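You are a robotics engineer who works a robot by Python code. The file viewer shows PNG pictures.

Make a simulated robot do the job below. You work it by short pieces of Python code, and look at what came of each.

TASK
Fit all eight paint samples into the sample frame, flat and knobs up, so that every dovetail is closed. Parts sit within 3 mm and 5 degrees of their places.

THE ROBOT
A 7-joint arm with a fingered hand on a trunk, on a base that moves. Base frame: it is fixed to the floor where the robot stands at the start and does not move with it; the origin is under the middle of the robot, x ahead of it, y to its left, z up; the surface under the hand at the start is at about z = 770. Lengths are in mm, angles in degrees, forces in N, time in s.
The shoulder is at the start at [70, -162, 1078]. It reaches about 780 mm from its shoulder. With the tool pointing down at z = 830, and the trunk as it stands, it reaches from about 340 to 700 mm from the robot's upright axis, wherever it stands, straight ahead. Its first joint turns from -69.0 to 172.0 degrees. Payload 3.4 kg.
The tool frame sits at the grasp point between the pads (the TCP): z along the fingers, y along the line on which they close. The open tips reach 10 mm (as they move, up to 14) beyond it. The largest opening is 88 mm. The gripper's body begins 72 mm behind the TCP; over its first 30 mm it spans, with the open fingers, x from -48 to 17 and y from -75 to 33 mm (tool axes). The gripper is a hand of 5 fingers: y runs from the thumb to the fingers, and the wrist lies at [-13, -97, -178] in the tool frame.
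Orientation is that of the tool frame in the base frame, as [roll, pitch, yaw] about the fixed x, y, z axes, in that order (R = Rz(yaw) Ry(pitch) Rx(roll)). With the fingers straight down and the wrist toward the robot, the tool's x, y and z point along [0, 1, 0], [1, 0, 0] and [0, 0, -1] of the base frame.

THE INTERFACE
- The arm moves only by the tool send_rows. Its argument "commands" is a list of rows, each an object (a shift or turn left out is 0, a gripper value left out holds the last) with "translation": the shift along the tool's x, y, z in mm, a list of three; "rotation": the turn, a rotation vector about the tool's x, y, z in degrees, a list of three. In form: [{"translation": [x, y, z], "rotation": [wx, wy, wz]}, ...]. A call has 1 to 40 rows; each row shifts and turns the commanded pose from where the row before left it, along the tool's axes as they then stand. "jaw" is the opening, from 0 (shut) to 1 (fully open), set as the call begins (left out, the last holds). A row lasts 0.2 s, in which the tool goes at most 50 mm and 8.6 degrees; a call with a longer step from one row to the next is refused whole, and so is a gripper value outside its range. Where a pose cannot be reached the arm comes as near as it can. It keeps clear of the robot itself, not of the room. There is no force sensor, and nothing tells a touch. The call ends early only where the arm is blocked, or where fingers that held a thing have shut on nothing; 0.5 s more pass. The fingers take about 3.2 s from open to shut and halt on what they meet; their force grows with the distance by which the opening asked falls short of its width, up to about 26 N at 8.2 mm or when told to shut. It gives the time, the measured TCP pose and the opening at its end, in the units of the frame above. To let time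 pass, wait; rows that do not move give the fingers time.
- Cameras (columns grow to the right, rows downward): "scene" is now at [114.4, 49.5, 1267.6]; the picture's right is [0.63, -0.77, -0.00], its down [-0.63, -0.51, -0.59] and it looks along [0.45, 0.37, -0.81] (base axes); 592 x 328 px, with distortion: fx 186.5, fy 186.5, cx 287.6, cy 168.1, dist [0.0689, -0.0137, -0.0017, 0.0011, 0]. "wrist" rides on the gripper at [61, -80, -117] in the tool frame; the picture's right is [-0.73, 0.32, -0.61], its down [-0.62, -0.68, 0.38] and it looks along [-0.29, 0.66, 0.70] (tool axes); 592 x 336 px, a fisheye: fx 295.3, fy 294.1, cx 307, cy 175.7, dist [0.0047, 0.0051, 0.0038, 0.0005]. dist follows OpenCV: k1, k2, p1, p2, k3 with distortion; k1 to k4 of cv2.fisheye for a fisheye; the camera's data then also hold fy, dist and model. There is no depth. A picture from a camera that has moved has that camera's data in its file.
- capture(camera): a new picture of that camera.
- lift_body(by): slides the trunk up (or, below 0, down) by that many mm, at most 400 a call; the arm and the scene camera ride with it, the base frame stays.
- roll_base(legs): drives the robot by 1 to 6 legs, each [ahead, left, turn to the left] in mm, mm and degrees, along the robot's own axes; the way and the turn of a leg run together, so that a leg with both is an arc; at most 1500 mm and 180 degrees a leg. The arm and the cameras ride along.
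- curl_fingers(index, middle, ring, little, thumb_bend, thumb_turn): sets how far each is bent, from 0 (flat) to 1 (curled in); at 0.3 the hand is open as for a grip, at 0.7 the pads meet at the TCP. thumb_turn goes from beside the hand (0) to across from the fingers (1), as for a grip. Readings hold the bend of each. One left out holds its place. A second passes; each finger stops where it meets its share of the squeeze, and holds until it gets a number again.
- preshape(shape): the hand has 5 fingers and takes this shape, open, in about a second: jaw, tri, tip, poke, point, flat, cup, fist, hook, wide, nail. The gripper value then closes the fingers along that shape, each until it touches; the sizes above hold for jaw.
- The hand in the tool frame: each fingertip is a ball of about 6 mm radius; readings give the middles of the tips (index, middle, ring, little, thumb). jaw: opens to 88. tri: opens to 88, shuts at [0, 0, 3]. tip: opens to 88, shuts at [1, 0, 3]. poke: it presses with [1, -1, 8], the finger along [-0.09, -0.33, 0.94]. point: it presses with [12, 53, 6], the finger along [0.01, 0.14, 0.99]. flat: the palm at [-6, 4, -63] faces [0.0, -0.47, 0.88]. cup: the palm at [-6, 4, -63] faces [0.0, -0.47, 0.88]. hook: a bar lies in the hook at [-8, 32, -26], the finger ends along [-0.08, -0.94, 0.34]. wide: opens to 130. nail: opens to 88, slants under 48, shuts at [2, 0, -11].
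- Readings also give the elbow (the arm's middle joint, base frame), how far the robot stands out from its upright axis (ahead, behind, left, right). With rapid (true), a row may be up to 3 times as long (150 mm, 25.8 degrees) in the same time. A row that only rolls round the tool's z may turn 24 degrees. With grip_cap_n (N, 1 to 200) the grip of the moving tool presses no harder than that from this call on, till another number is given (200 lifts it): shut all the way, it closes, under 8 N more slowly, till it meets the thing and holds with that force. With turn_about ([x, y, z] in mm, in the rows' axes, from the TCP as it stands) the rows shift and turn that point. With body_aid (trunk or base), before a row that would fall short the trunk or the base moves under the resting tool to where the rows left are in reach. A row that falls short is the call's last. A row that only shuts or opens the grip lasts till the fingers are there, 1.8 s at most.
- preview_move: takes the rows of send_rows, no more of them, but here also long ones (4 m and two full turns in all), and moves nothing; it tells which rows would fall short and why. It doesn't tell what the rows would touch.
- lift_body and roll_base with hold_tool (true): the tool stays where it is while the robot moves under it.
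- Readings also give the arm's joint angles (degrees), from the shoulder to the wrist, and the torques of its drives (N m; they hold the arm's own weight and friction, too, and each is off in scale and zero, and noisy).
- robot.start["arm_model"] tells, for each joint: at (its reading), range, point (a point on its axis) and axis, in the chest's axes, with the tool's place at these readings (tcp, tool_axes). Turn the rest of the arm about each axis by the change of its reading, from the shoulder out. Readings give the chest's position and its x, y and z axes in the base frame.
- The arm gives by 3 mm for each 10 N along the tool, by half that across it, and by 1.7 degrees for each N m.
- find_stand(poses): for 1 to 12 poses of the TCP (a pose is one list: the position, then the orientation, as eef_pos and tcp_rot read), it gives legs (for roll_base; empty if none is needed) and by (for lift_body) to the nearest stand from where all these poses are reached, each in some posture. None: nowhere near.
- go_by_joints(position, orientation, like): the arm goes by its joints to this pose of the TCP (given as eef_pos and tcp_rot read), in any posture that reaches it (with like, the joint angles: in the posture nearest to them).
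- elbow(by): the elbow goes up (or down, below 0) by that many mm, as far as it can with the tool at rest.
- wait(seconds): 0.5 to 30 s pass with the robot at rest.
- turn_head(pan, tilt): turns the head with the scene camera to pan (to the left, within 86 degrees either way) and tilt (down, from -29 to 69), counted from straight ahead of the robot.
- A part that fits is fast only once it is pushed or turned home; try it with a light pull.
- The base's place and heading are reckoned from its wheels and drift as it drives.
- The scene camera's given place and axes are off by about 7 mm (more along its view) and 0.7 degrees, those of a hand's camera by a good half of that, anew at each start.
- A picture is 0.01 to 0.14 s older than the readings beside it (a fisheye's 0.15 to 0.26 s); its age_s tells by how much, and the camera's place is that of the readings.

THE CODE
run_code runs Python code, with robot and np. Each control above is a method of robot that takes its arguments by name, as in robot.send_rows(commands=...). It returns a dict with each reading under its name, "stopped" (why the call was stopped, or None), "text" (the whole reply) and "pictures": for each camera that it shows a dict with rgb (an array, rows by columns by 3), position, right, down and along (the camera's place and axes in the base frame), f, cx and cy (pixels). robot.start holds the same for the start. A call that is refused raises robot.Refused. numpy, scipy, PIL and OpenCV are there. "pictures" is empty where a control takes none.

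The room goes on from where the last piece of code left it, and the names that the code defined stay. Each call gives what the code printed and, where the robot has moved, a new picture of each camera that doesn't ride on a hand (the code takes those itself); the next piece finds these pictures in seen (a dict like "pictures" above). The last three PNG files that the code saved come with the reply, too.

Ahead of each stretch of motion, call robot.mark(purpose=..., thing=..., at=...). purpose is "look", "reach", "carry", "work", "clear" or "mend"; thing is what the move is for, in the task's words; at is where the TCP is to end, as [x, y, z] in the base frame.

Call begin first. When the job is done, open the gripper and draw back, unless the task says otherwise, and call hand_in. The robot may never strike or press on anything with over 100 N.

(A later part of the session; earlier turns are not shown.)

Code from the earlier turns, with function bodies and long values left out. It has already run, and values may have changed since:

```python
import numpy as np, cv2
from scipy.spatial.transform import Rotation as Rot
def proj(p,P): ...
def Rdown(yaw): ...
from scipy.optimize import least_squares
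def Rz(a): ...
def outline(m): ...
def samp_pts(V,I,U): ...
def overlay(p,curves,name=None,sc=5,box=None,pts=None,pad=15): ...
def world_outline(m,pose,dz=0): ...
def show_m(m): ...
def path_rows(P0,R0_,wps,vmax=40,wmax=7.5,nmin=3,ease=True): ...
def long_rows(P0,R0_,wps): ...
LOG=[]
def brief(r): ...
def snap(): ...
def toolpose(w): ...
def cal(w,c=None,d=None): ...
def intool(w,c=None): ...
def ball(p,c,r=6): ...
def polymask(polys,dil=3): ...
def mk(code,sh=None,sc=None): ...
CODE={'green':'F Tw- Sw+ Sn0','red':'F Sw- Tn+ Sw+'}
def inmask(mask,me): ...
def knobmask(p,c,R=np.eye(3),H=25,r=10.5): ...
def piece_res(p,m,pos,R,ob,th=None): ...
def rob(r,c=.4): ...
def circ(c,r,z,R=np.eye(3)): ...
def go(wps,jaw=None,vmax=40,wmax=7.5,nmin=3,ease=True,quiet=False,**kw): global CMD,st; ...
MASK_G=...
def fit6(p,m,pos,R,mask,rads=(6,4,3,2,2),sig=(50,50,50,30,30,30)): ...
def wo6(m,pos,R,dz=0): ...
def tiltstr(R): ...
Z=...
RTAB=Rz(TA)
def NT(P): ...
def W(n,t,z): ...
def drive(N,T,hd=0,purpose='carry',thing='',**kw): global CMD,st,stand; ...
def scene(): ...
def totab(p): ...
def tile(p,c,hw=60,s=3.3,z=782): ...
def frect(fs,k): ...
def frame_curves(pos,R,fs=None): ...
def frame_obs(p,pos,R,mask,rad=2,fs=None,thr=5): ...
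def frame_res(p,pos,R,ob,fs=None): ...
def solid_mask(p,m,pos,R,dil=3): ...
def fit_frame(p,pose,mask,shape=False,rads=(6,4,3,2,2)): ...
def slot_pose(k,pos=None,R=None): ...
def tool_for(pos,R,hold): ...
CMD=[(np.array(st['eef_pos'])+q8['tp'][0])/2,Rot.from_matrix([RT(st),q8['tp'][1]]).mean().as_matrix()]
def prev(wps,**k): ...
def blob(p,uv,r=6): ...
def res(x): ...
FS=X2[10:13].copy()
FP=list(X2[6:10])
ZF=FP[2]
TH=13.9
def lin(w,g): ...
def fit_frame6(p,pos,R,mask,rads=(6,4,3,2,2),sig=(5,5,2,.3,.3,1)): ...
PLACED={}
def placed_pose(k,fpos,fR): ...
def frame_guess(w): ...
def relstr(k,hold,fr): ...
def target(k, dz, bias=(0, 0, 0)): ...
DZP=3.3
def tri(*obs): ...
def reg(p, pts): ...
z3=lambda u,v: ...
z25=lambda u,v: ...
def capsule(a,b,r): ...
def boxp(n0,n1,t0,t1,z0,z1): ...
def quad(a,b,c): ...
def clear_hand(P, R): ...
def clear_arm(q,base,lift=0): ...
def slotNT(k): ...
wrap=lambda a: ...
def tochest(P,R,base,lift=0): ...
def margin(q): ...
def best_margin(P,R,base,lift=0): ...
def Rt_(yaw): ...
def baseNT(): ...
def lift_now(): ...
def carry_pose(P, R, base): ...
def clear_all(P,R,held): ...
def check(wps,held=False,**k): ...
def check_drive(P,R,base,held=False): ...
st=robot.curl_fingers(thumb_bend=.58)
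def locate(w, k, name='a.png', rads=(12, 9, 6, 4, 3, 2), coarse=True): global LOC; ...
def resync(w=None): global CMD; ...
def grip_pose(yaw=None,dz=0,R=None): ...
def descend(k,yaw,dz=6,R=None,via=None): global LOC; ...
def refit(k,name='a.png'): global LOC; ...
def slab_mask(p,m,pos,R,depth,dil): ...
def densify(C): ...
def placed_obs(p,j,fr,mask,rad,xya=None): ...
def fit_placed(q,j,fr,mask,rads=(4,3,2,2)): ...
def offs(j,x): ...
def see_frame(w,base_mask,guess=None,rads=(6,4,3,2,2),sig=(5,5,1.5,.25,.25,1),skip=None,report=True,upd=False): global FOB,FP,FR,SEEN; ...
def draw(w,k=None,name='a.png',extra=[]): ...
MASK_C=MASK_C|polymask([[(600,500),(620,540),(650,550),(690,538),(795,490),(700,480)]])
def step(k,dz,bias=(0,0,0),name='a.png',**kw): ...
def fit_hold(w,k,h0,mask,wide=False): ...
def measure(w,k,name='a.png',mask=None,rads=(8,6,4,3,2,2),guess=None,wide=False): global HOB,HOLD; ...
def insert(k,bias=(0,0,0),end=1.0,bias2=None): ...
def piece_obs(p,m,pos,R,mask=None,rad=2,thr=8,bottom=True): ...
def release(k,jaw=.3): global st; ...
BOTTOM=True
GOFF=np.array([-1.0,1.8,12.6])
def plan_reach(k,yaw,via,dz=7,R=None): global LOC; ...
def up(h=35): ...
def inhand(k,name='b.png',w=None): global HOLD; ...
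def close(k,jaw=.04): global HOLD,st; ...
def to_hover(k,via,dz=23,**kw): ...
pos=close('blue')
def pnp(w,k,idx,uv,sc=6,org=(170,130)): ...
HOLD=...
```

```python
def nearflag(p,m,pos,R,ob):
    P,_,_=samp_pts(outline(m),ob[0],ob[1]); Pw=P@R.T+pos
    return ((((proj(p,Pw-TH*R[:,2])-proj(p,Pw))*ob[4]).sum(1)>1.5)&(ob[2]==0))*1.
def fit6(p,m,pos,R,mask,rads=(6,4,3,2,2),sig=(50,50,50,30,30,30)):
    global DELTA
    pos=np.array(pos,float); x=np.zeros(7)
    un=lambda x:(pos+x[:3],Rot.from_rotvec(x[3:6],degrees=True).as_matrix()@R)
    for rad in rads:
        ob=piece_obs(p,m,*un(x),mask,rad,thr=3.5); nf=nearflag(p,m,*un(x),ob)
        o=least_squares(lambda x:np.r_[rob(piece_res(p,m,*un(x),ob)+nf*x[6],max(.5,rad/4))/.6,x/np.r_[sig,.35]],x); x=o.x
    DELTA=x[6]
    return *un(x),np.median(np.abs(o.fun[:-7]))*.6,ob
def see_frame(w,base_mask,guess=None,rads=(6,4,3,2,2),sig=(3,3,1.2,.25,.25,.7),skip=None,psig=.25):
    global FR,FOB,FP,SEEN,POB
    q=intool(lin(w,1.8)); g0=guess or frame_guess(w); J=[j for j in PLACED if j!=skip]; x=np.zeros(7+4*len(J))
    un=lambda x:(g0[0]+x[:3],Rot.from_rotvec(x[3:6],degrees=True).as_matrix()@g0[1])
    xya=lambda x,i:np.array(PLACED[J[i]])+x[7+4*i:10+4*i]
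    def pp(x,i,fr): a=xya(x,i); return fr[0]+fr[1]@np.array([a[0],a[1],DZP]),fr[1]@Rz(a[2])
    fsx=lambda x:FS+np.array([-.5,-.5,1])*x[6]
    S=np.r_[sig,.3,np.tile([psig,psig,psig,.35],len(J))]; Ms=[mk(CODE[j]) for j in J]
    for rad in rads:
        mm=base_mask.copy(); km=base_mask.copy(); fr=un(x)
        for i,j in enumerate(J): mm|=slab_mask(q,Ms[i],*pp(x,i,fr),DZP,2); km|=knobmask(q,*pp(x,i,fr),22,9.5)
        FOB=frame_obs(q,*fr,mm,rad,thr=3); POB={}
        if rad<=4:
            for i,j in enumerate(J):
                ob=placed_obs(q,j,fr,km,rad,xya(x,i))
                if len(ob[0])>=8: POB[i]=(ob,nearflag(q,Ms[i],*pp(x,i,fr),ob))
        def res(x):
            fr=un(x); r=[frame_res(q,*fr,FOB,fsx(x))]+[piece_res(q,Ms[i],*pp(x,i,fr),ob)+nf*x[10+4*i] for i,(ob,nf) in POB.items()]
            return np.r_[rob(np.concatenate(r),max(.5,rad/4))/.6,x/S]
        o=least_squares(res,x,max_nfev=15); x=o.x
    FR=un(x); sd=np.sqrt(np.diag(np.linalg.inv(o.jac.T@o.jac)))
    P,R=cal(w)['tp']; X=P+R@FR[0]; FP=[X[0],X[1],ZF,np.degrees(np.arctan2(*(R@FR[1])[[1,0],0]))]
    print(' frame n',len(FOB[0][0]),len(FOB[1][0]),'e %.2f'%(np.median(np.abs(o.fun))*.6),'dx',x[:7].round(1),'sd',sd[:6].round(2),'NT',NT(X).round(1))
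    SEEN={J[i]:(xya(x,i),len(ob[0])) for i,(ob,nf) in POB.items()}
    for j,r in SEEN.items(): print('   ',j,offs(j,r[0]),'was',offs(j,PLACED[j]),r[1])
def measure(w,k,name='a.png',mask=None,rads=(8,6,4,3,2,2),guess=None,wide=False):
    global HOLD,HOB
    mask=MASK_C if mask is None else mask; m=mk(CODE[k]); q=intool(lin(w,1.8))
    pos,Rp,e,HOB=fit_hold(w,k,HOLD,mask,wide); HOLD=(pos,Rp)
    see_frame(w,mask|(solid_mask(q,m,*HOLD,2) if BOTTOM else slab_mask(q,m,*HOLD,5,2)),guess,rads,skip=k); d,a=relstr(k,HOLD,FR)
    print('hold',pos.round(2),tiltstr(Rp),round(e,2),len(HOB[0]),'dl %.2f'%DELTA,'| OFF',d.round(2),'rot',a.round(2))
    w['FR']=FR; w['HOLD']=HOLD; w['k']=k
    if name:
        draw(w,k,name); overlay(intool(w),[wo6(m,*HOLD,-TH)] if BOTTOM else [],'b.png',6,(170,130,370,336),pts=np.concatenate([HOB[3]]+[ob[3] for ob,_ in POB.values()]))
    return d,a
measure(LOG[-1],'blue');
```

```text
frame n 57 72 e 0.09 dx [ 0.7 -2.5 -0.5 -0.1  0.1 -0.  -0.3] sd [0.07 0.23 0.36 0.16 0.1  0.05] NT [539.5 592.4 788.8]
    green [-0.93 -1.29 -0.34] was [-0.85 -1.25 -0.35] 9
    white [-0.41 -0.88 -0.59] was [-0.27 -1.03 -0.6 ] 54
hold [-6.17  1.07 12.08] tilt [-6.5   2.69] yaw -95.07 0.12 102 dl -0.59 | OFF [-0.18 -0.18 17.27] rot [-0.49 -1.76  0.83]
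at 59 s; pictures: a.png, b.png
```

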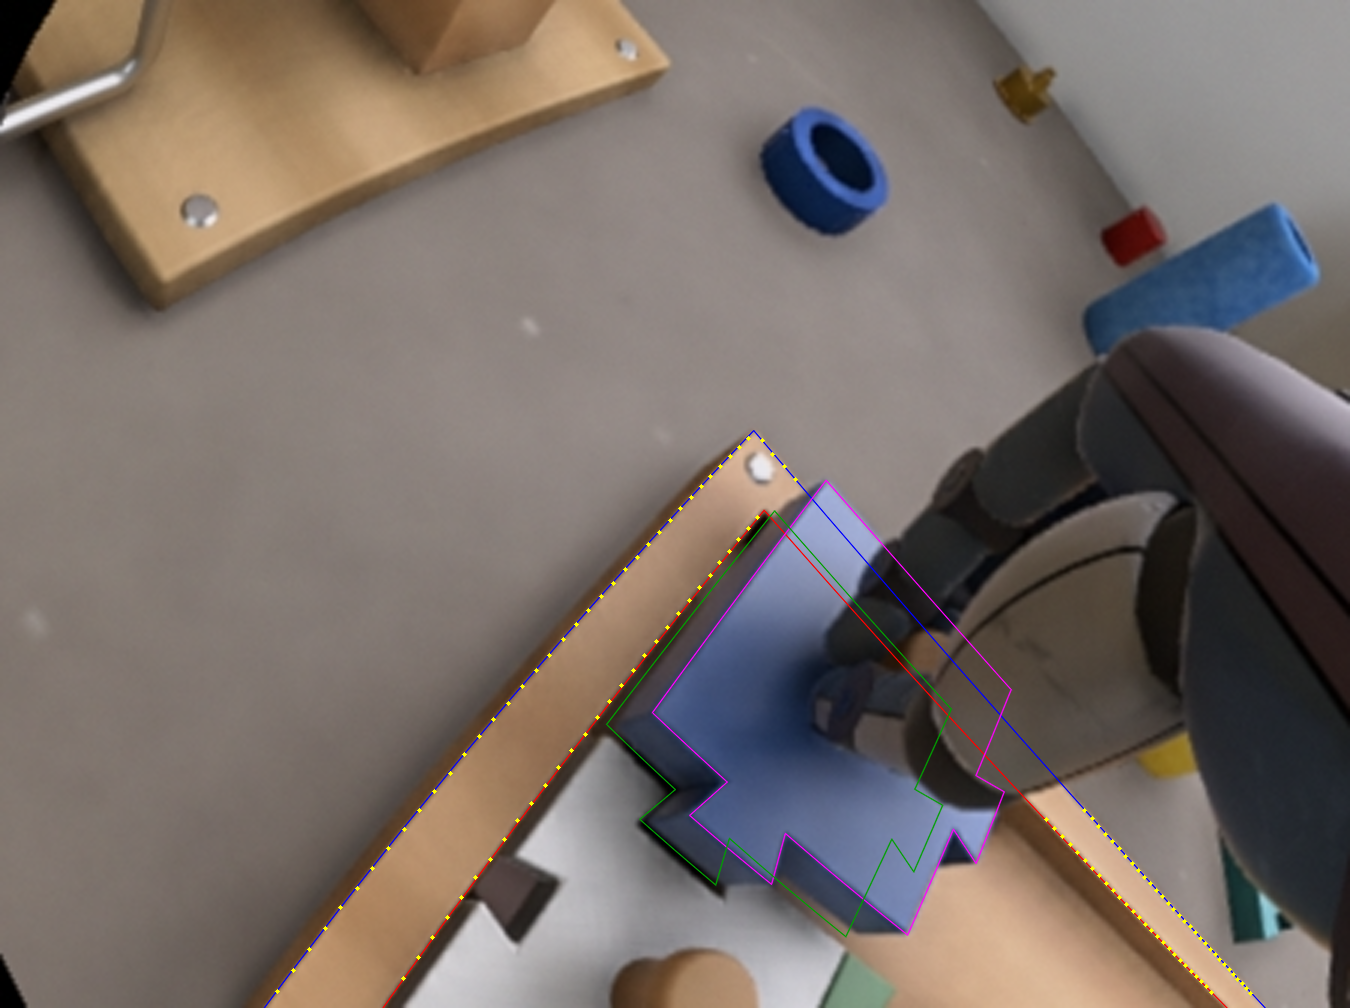

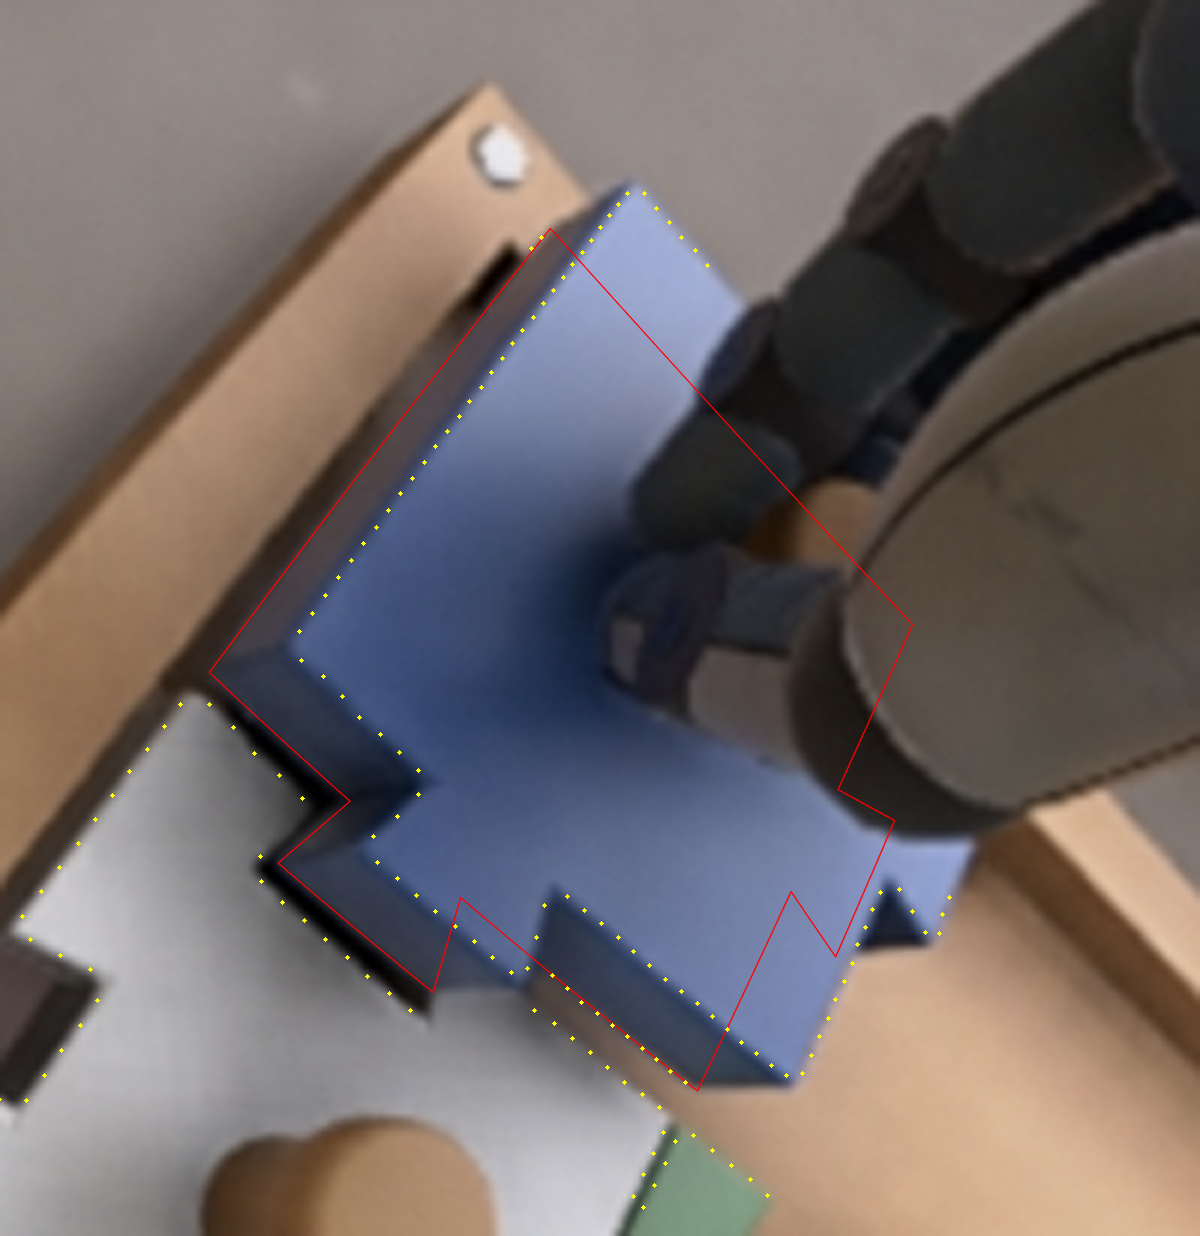

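```python
BOTTOM=False
d,a=insert('blue',(-.2,-.6,.1),end=1.0); print(st['bend'])
```

```text
{'stopped': None, 't': 60.7, 'eef_pos': [373.7, 816.7, 812.0], 'tcp_rot': [177.0, 6.4, 111.7], 'finger_gap': 4.6, 'joint angles': [106.0, 14.1, -128.5, 122.2, -135.9, 70.9, -64.4], 'robot x, y, heading': [-59.0, 702.4, 15.0], 'chest position': [-60.6, 704.2, 1076.8]}
  read-cmd [0.4 1.2 8. ] [ 0.13 -0.31  0.18]
 frame n 59 74 e 0.09 dx [-0.1 -1.2  3.2  0.   0.1  0.1 -0.3] sd [0.07 0.23 0.34 0.16 0.09 0.05] NT [538.5 591.  788.4]
    green [-0.89 -1.21 -0.31] was [-0.85 -1.25 -0.35] 8
    white [-0.32 -0.76 -0.53] was [-0.27 -1.03 -0.6 ] 50
hold [-5.42  0.13 10.23] tilt [-7.77 -0.35] yaw -95.34 0.31 24 dl 0.13 | OFF [-0.66  0.14  9.09] rot [ 1.54 -3.01  0.33]
[0.71, 0.61, 0.71, 0.71, 0.68, 1.0]
at 61 s; pictures: scene, a.png, b.png
```

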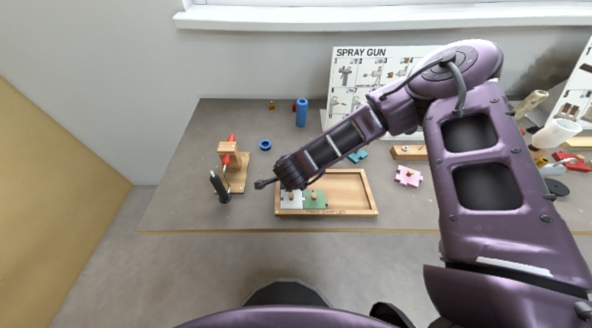

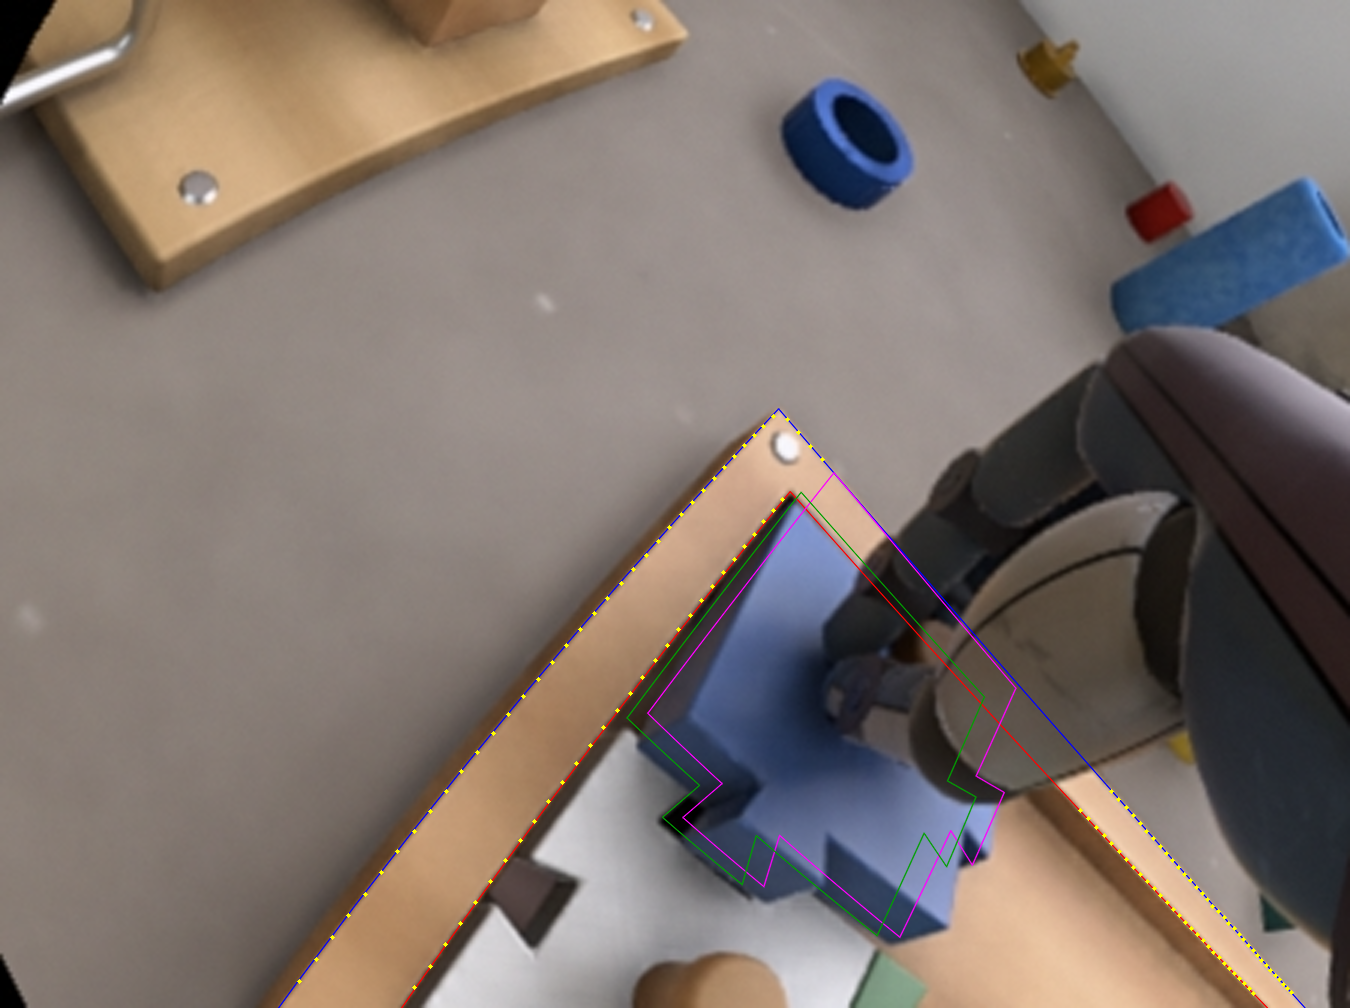

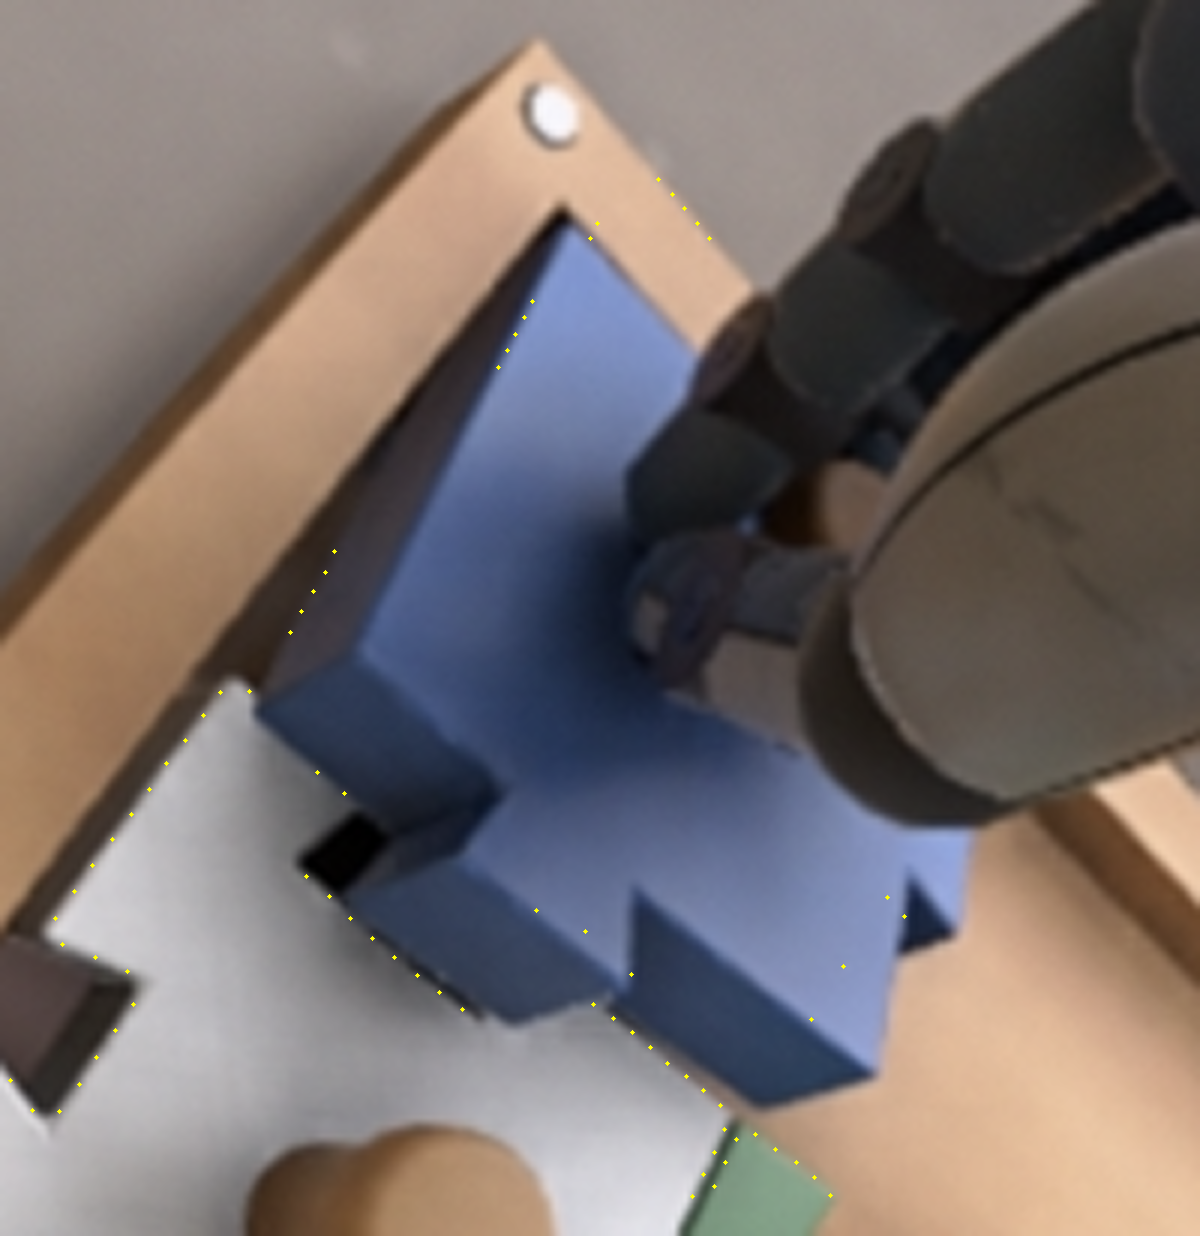

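```python
BOTTOM=True
HOLD=pnp(LOG[-1],'blue',[1,2,3,4,5,6,7,8,9],[(568,222),(358,652),(505,795),(462,855),(628,992),(637,885),(877,1075),(910,872),(958,930)])
measure(LOG[-1],'blue'); print(st['text'])
print((FR[1].T@(wo6(mk(CODE['blue']),*HOLD,-TH)-FR[0]).T).T.round(1))
```

```text
pnp 1.2933550356105457
 frame n 51 78 e 0.06 dx [-0.   0.1  0.3 -0.   0.2  0.  -0.3] sd [0.07 0.23 0.34 0.16 0.09 0.06] NT [538.6 591.  788.3]
    green [-0.94 -1.23 -0.3 ] was [-0.85 -1.25 -0.35] 8
    white [-0.28 -0.77 -0.45] was [-0.27 -1.03 -0.6 ] 36
hold [-6.56  0.43 11.21] tilt [-7.64 16.39] yaw -90.64 0.18 126 dl -0.78 | OFF [-0.34 -1.03  8.37] rot [ 0.39 13.9   2.97]
t: 60.7
eef_pos: [373.7, 816.7, 812.0]
tcp_rot: [177.0, 6.4, 111.7]
finger_gap: 4.6
shape: jaw
bend: [0.71, 0.61, 0.71, 0.71, 0.68, 1.0]
fingertips: [[5.4, 5.2, 2.5], [-8.9, 13.5, 5.6], [-24.8, 3.1, 0.4], [-35.2, 4.2, -10.2], [-1.7, -4.1, 0.8]]
joint angles: [106.0, 14.1, -128.5, 122.2, -135.9, 70.9, -64.4]
joint torques: [5.69, 0.06, 0.07, 0.74, 0.83, -0.61, -0.2]
elbow: [350.7, 588.4, 1144.1]
joints allow a turn about the tool's z of: [110.0, -60.0]
trunk travel left (down, up): [-564.0, 376.0]
robot x, y, heading: [-59.0, 702.4, 15.0]
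stands out: [493.0, 261.0, 261.0, 286.0]
chest position: [-60.6, 704.2, 1076.8]
chest axes: [[0.9663, 0.2575, 0.0009], [-0.2575, 0.9663, 0.001], [-0.0006, -0.0012, 1.0]]
head pan, tilt: [-0.1, 52.0]
[[ 61.9  67.   -9.9]
 [ 58.6 131.1  -9.1]
 [ -3.6 127.7   6.3]
 [ -2.7 110.6   6.1]
 [-11.6 112.6   8.3]
 [-10.7  93.7   8. ]
 [ -2.   96.6   5.9]
 [ -0.4  63.6   5.5]
 [ 23.9  65.   -0.6]
 [ 22.1  55.8  -0.1]
 [ 40.3  56.8  -4.6]
 [ 37.5  65.7  -3.9]]
at 61 s; pictures: a.png, b.png
```

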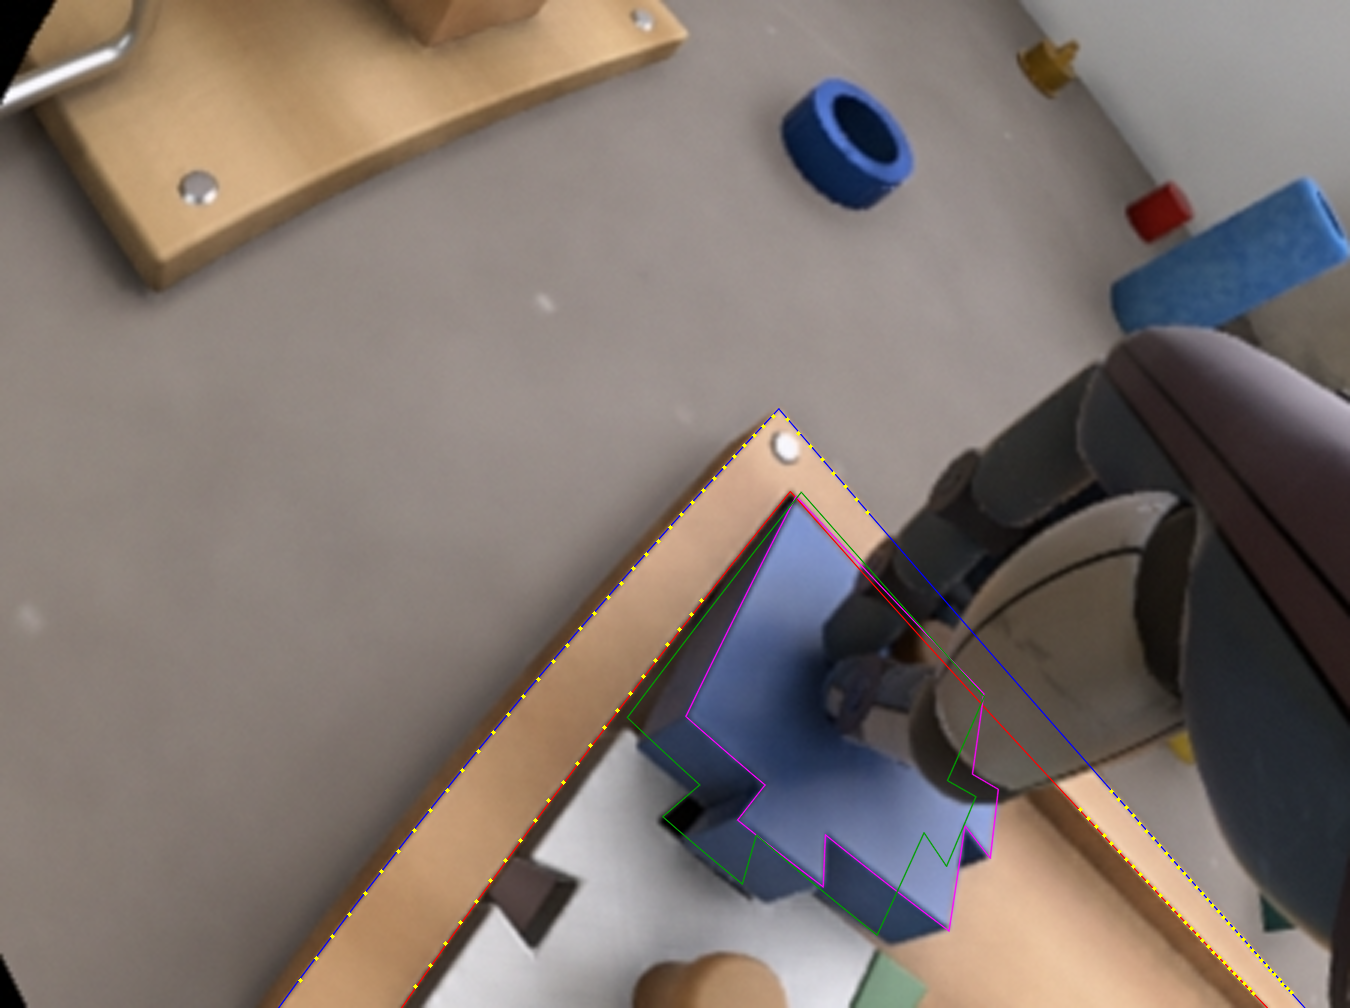

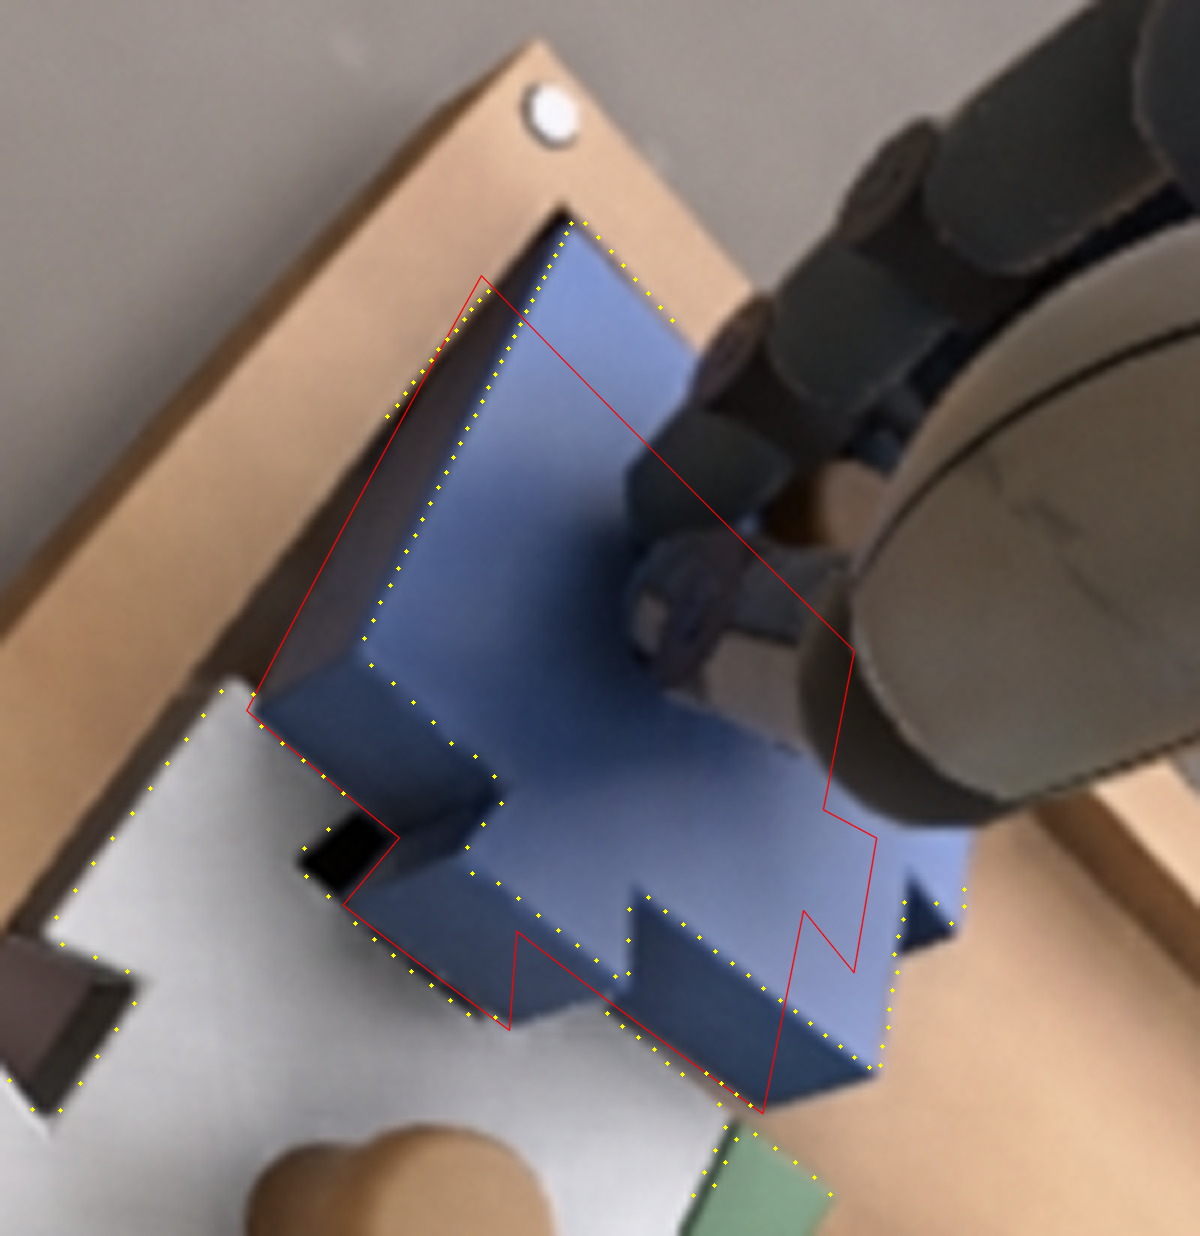

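```python
robot.mark(purpose='mend',thing='blue paint sample',at=(CMD[0]+[0,0,20]).round(1).tolist())
H0=HOLD
ax=CMD[1]@FR[1][:,1]
Rn=Rot.from_rotvec(ax*-7,degrees=True).as_matrix()@CMD[1]; c_=CMD[0]+CMD[1]@HOLD[0]
go([(CMD[0]+[0,0,10],CMD[1],2),(c_+[0,0,19.5]-Rn@HOLD[0],Rn,3)],vmax=5,ease=False)
w=snap(); print(st['bend'],st['fingertips'])
measure(w,'blue',wide=True);
```

```text
{'stopped': None, 't': 62.9, 'eef_pos': [374.5, 816.7, 822.4], 'tcp_rot': [170.5, 7.1, 110.9], 'finger_gap': 5.1, 'joint angles': [106.1, 13.2, -129.1, 126.6, -142.4, 78.2, -58.8], 'robot x, y, heading': [-59.0, 702.4, 15.0], 'chest position': [-59.6, 704.0, 1076.9]}
  read-cmd [ 2.4  1.5 -0.8] [-0.15  0.14  0.16]
[0.69, 0.69, 0.68, 0.68, 0.68, 1.0] [[4.9, 7.6, 4.1], [-8.7, 7.9, 2.8], [-23.6, 7.0, 1.2], [-36.1, 10.3, -9.7], [0.1, -7.7, 2.4]]
 frame n 41 69 e 0.08 dx [ 0.9  1.5  0.6  0.1  0.2 -0.  -0.3] sd [0.09 0.34 0.59 0.2  0.11 0.06] NT [540.2 592.  788.1]
    white [-0.23 -0.76 -0.34] was [-0.27 -1.03 -0.6 ] 38
hold [-1.83  0.07  7.81] tilt [-13.08  12.48] yaw -95.01 0.15 52 dl -0.23 | OFF [-1.46  3.89 22.8 ] rot [ 5.84  3.83 -0.98]
at 63 s; pictures: scene, a.png, b.png
```

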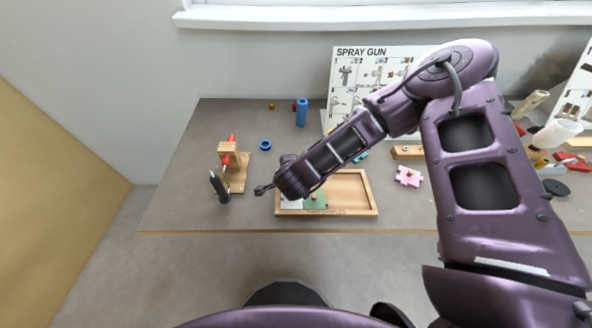

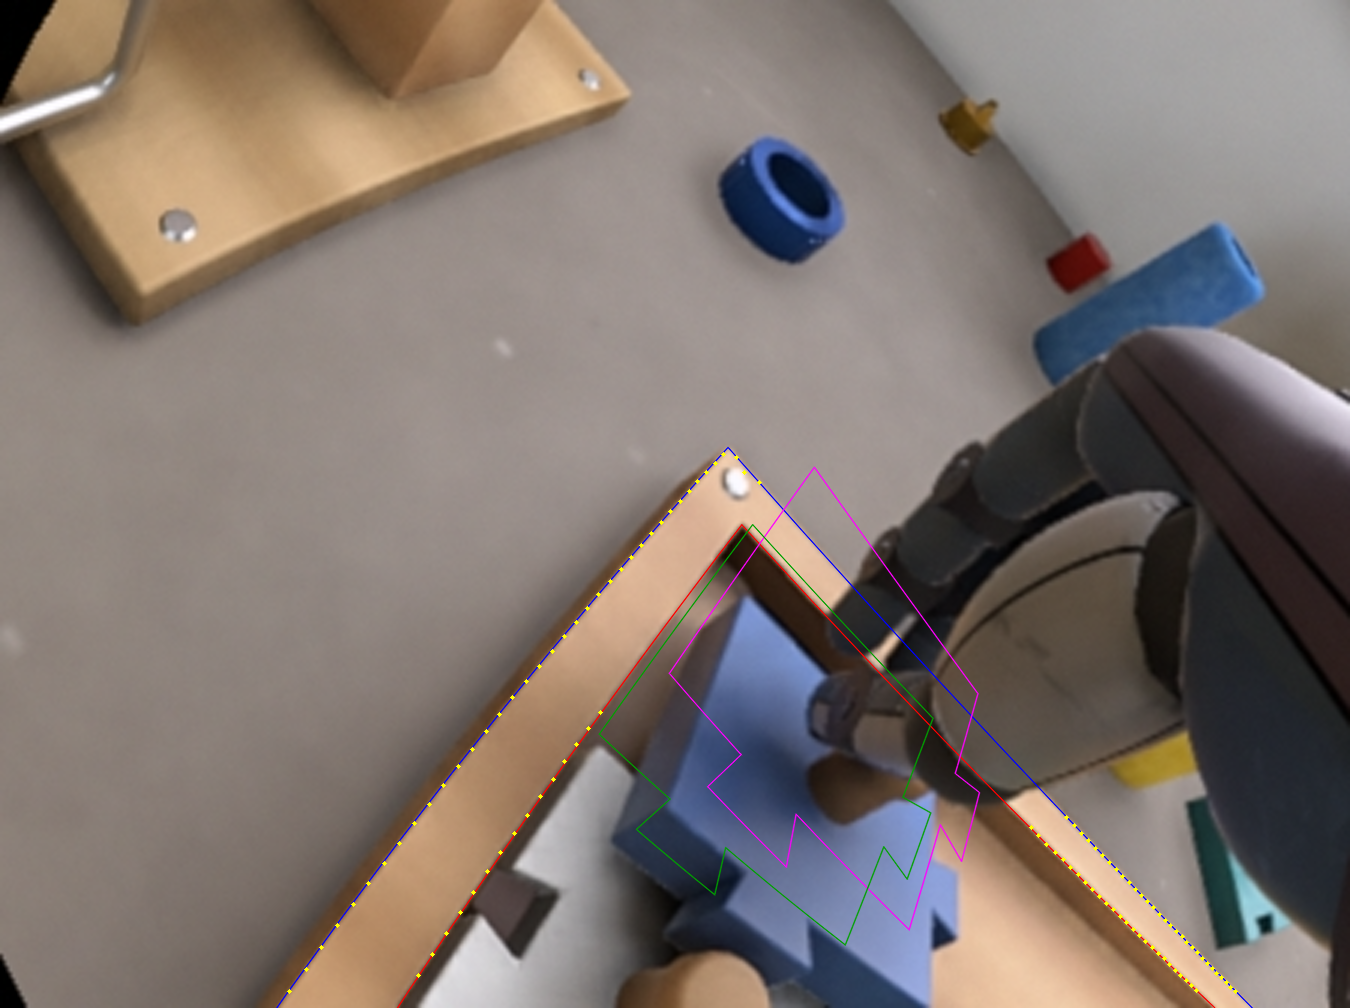

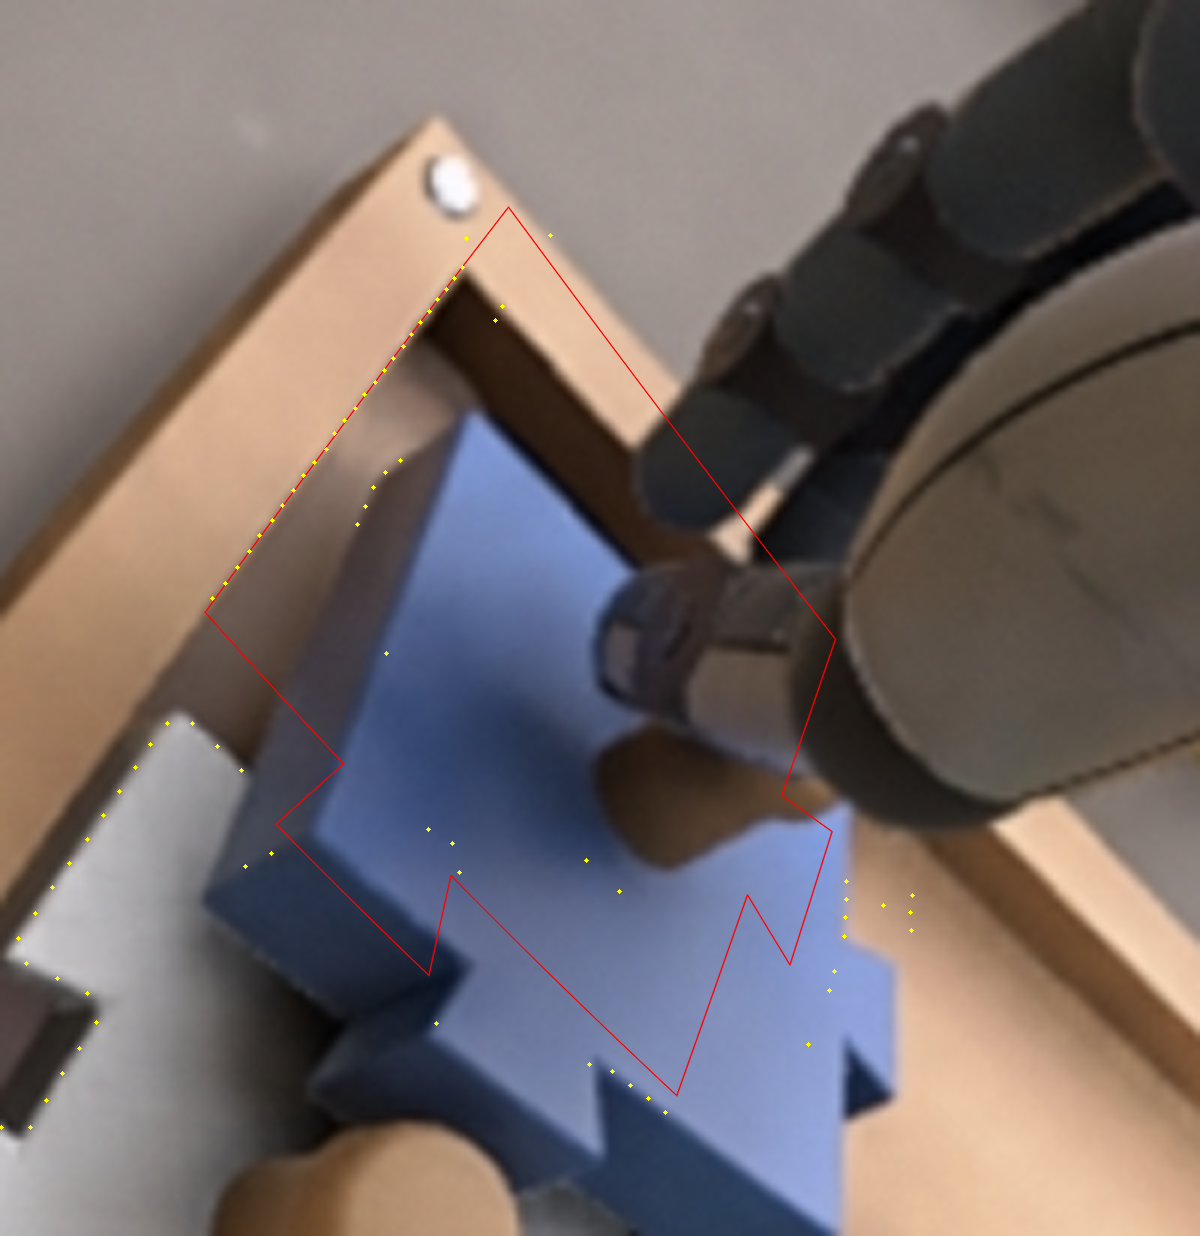

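```python
w=LOG[-1]; HOLD=H0
HOLD=pnp(w,'blue',[1,2,3,4,5,6,7,8,9,10],[(472,410),(313,835),(472,962),(430,1037),(606,1162),(598,1067),(840,1232),(847,1038),(896,1095),(896,965)])
measure(w,'blue')
print((FR[1].T@(wo6(mk(CODE['blue']),*HOLD,-TH)-FR[0]).T).T.round(1))
resync()
XB=CMD[0]+CMD[1]@HOLD[0]; RB=CMD[1]@HOLD[1]
GOFF=np.array([-1.0,3.2,12.4])
for rel in (115,122,130):
    Rg=RB@Rdown(rel); Pg=XB-Rg@GOFF
    print(rel,Rot.from_matrix(RTAB.T@Rg).as_euler('xyz',degrees=True).round(1),best_margin(NT(Pg),RTAB.T@Rg,baseNT()))
```

```text
pnp 1.155410986202071
 frame n 61 76 e 0.07 dx [ 0.1 -0.1  0.4  0.1  0.2  0.  -0.3] sd [0.08 0.33 0.59 0.19 0.08 0.05] NT [540.1 592.  788.1]
    white [-0.3  -0.78 -0.44] was [-0.27 -1.03 -0.6 ] 29
hold [-11.75 -14.95  20.69] tilt [-8.43 26.03] yaw -90.63 0.12 135 dl -0.35 | OFF [-13.12  -8.84   8.83] rot [ 0.54 17.71  1.59]
[[ 46.8  58.5 -11.3]
 [ 45.2 122.6 -10.4]
 [-15.9 120.8   9.1]
 [-15.5 103.6   8.8]
 [-24.2 105.8  11.6]
 [-23.7  86.9  11.4]
 [-15.1  89.6   8.7]
 [-14.3  56.6   8.2]
 [  9.6  57.3   0.6]
 [  7.5  48.3   1.2]
 [ 25.5  48.8  -4.5]
 [ 23.   57.7  -3.7]]
115 [-164.2   -8.2  117.3] (20, array([  88.6136097 ,   35.60920288, -102.93000855,  112.67823977, -109.74012458,   58.67672214, -122.34088064]))
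122 [-165.3  -10.1  124.2] (20, array([  85.01310703,   37.31866775,  -98.63491461,  111.30626433, -106.71880008,   57.59267335, -133.52275249]))
130 [-166.8  -12.   132.1] (20, array([  81.31964179,   38.5446027 ,  -94.165381  ,  109.19967861, -102.0376049 ,   56.7754272 , -146.67456963]))
at 63 s; pictures: a.png, b.png
```

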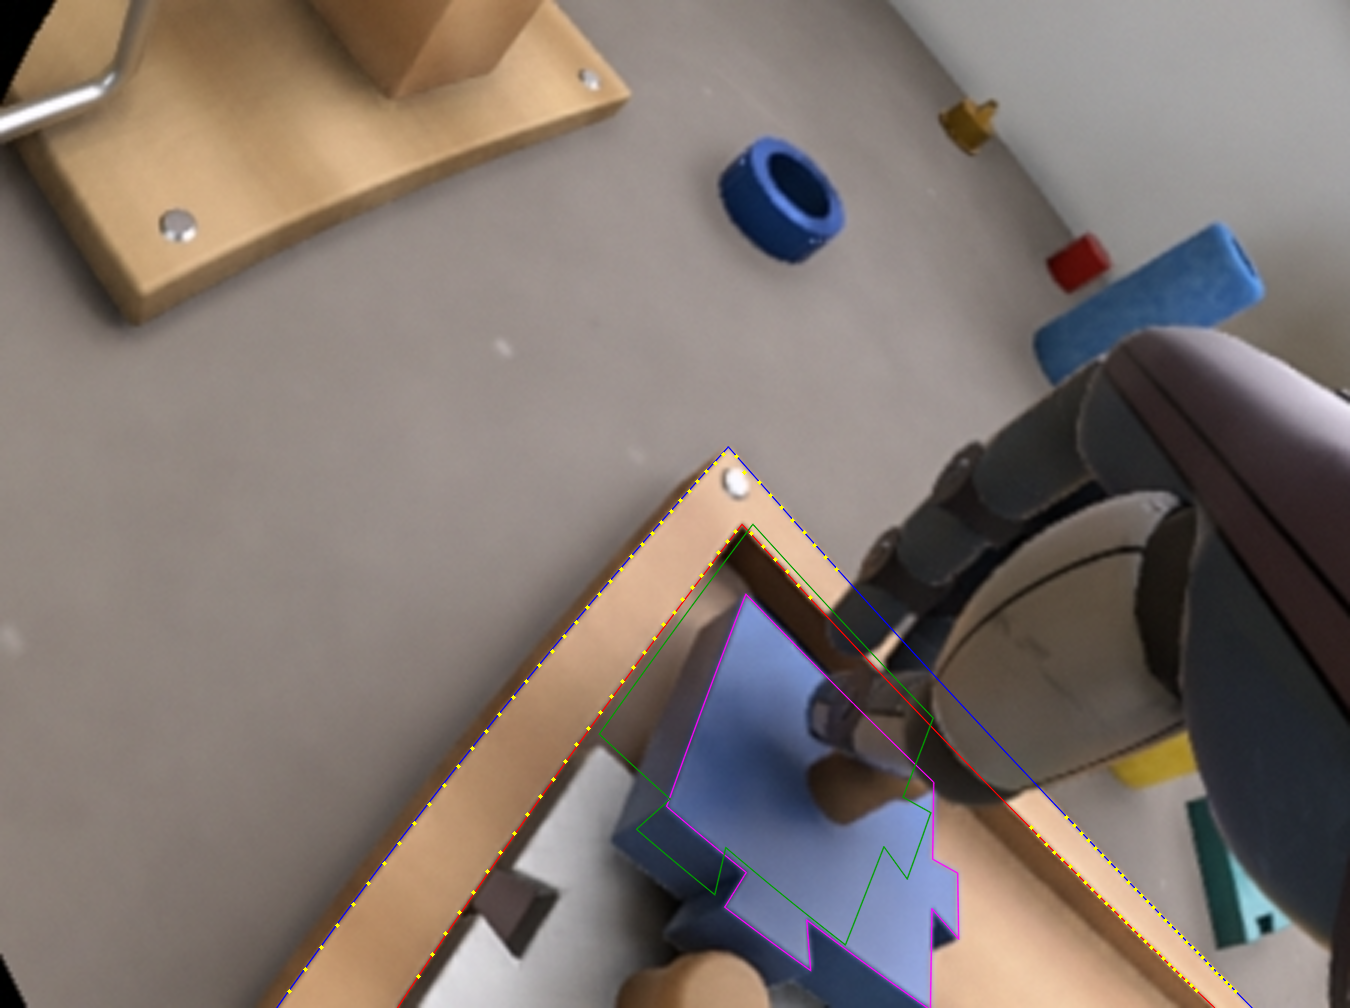

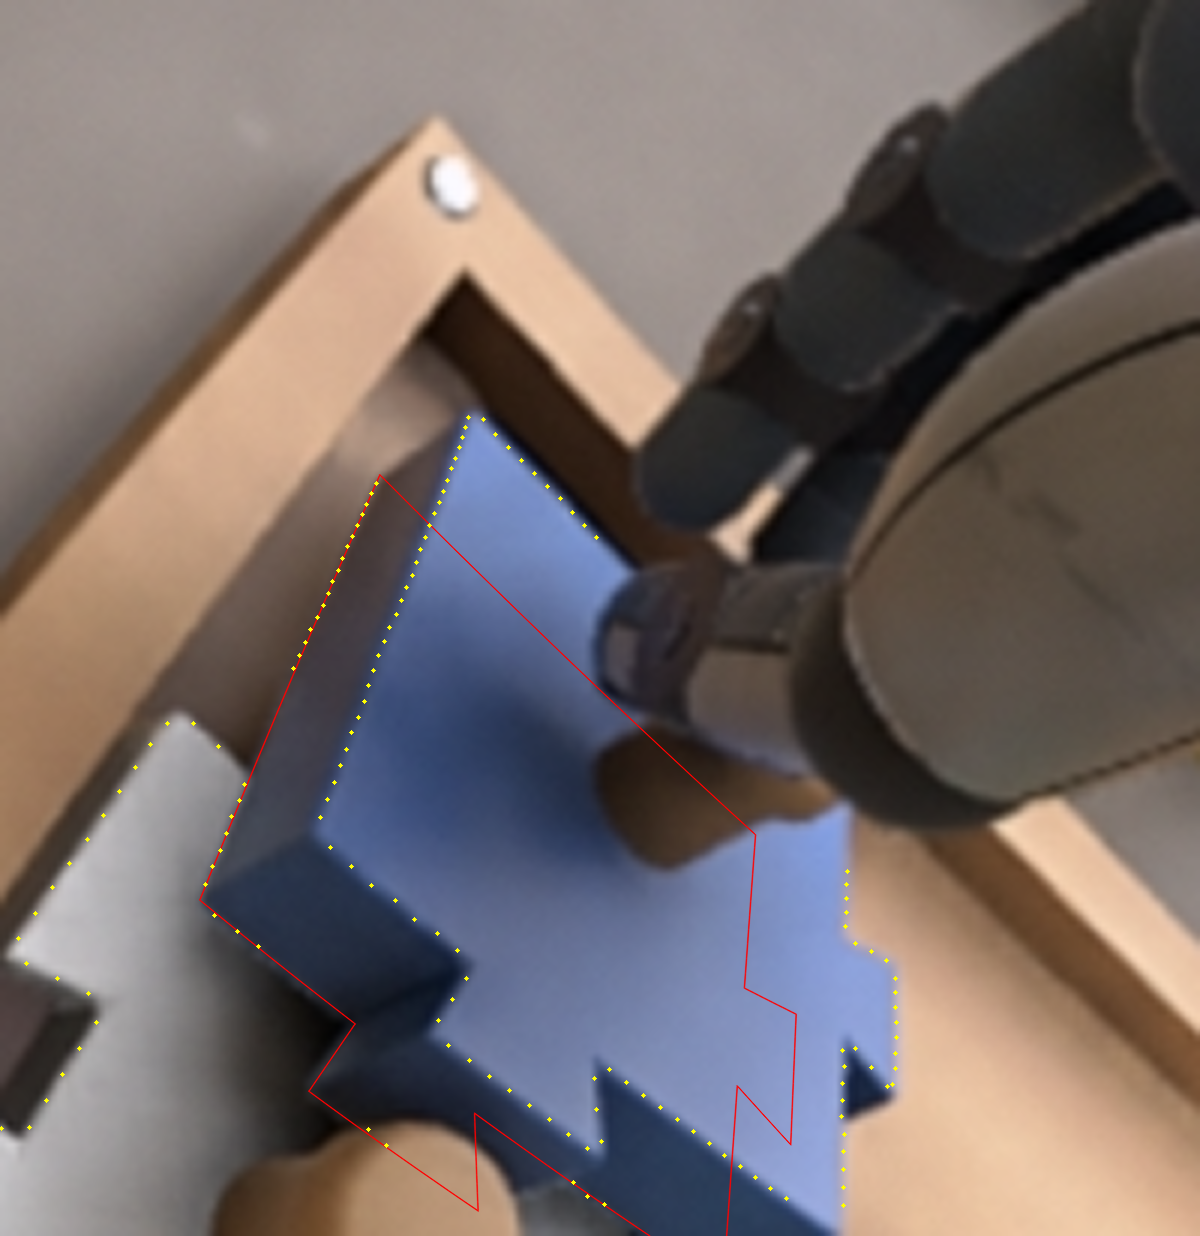

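```python
Rg=RB@Rdown(124); Pg=XB-Rg@GOFF; axk=RB[:,2]
robot.mark(purpose='mend',thing='blue paint sample',at=Pg.round(1).tolist())
wps=[(CMD[0]+CMD[1]@[3,0,0]+[0,0,22],CMD[1],1.6),(Pg+axk*38,Rg),(Pg+axk*6,Rg,2.2)]
ok,c=check(wps)
if ok:
    go(wps,jaw=.34,grip_cap_n=12)
    HOLD=(Rg.T@(XB-CMD[0]),Rg.T@RB); measure(snap(),'blue',mask=MASK_G,wide=True); LOC=HOLD; print(st['bend'])
```

```text
clear 83ro 82ro 87ro 100ro 115ro 114yr 108yr 104yr 98yr 96yr 96yr 97yr
every row is in reach
{'stopped': None, 't': 65.9, 'eef_pos': [368.9, 797.9, 820.4], 'tcp_rot': [-165.8, -10.4, 140.3], 'finger_gap': 30.2, 'joint angles': [105.9, 31.0, -124.9, 111.6, -97.9, 37.3, -130.0], 'robot x, y, heading': [-59.0, 702.4, 15.0], 'chest position': [-60.0, 702.5, 1077.3]}
  read-cmd [-2.6 -1.2  1. ] [ 0.02 -0.23 -0.36]
 frame n 34 75 e 0.08 dx [ 0.9 -1.5 -0.2  0.1  0.2  0.1 -0.3] sd [0.14 0.18 0.21 0.17 0.13 0.09] NT [538.5 591.8 789.3]
    green [-0.6  -1.22 -0.35] was [-0.85 -1.25 -0.35] 39
    white [-0.21 -1.04 -0.56] was [-0.27 -1.03 -0.6 ] 79
hold [-1.58  4.09 20.4 ] tilt [-0.67  1.58] yaw -124.18 0.15 104 dl -0.21 | OFF [-12.84  -9.67   7.21] rot [ 0.21 19.03  1.21]
[0.57, 0.57, 0.57, 0.56, 0.57, 1.0]
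at 66 s; pictures: scene, a.png, b.png
```

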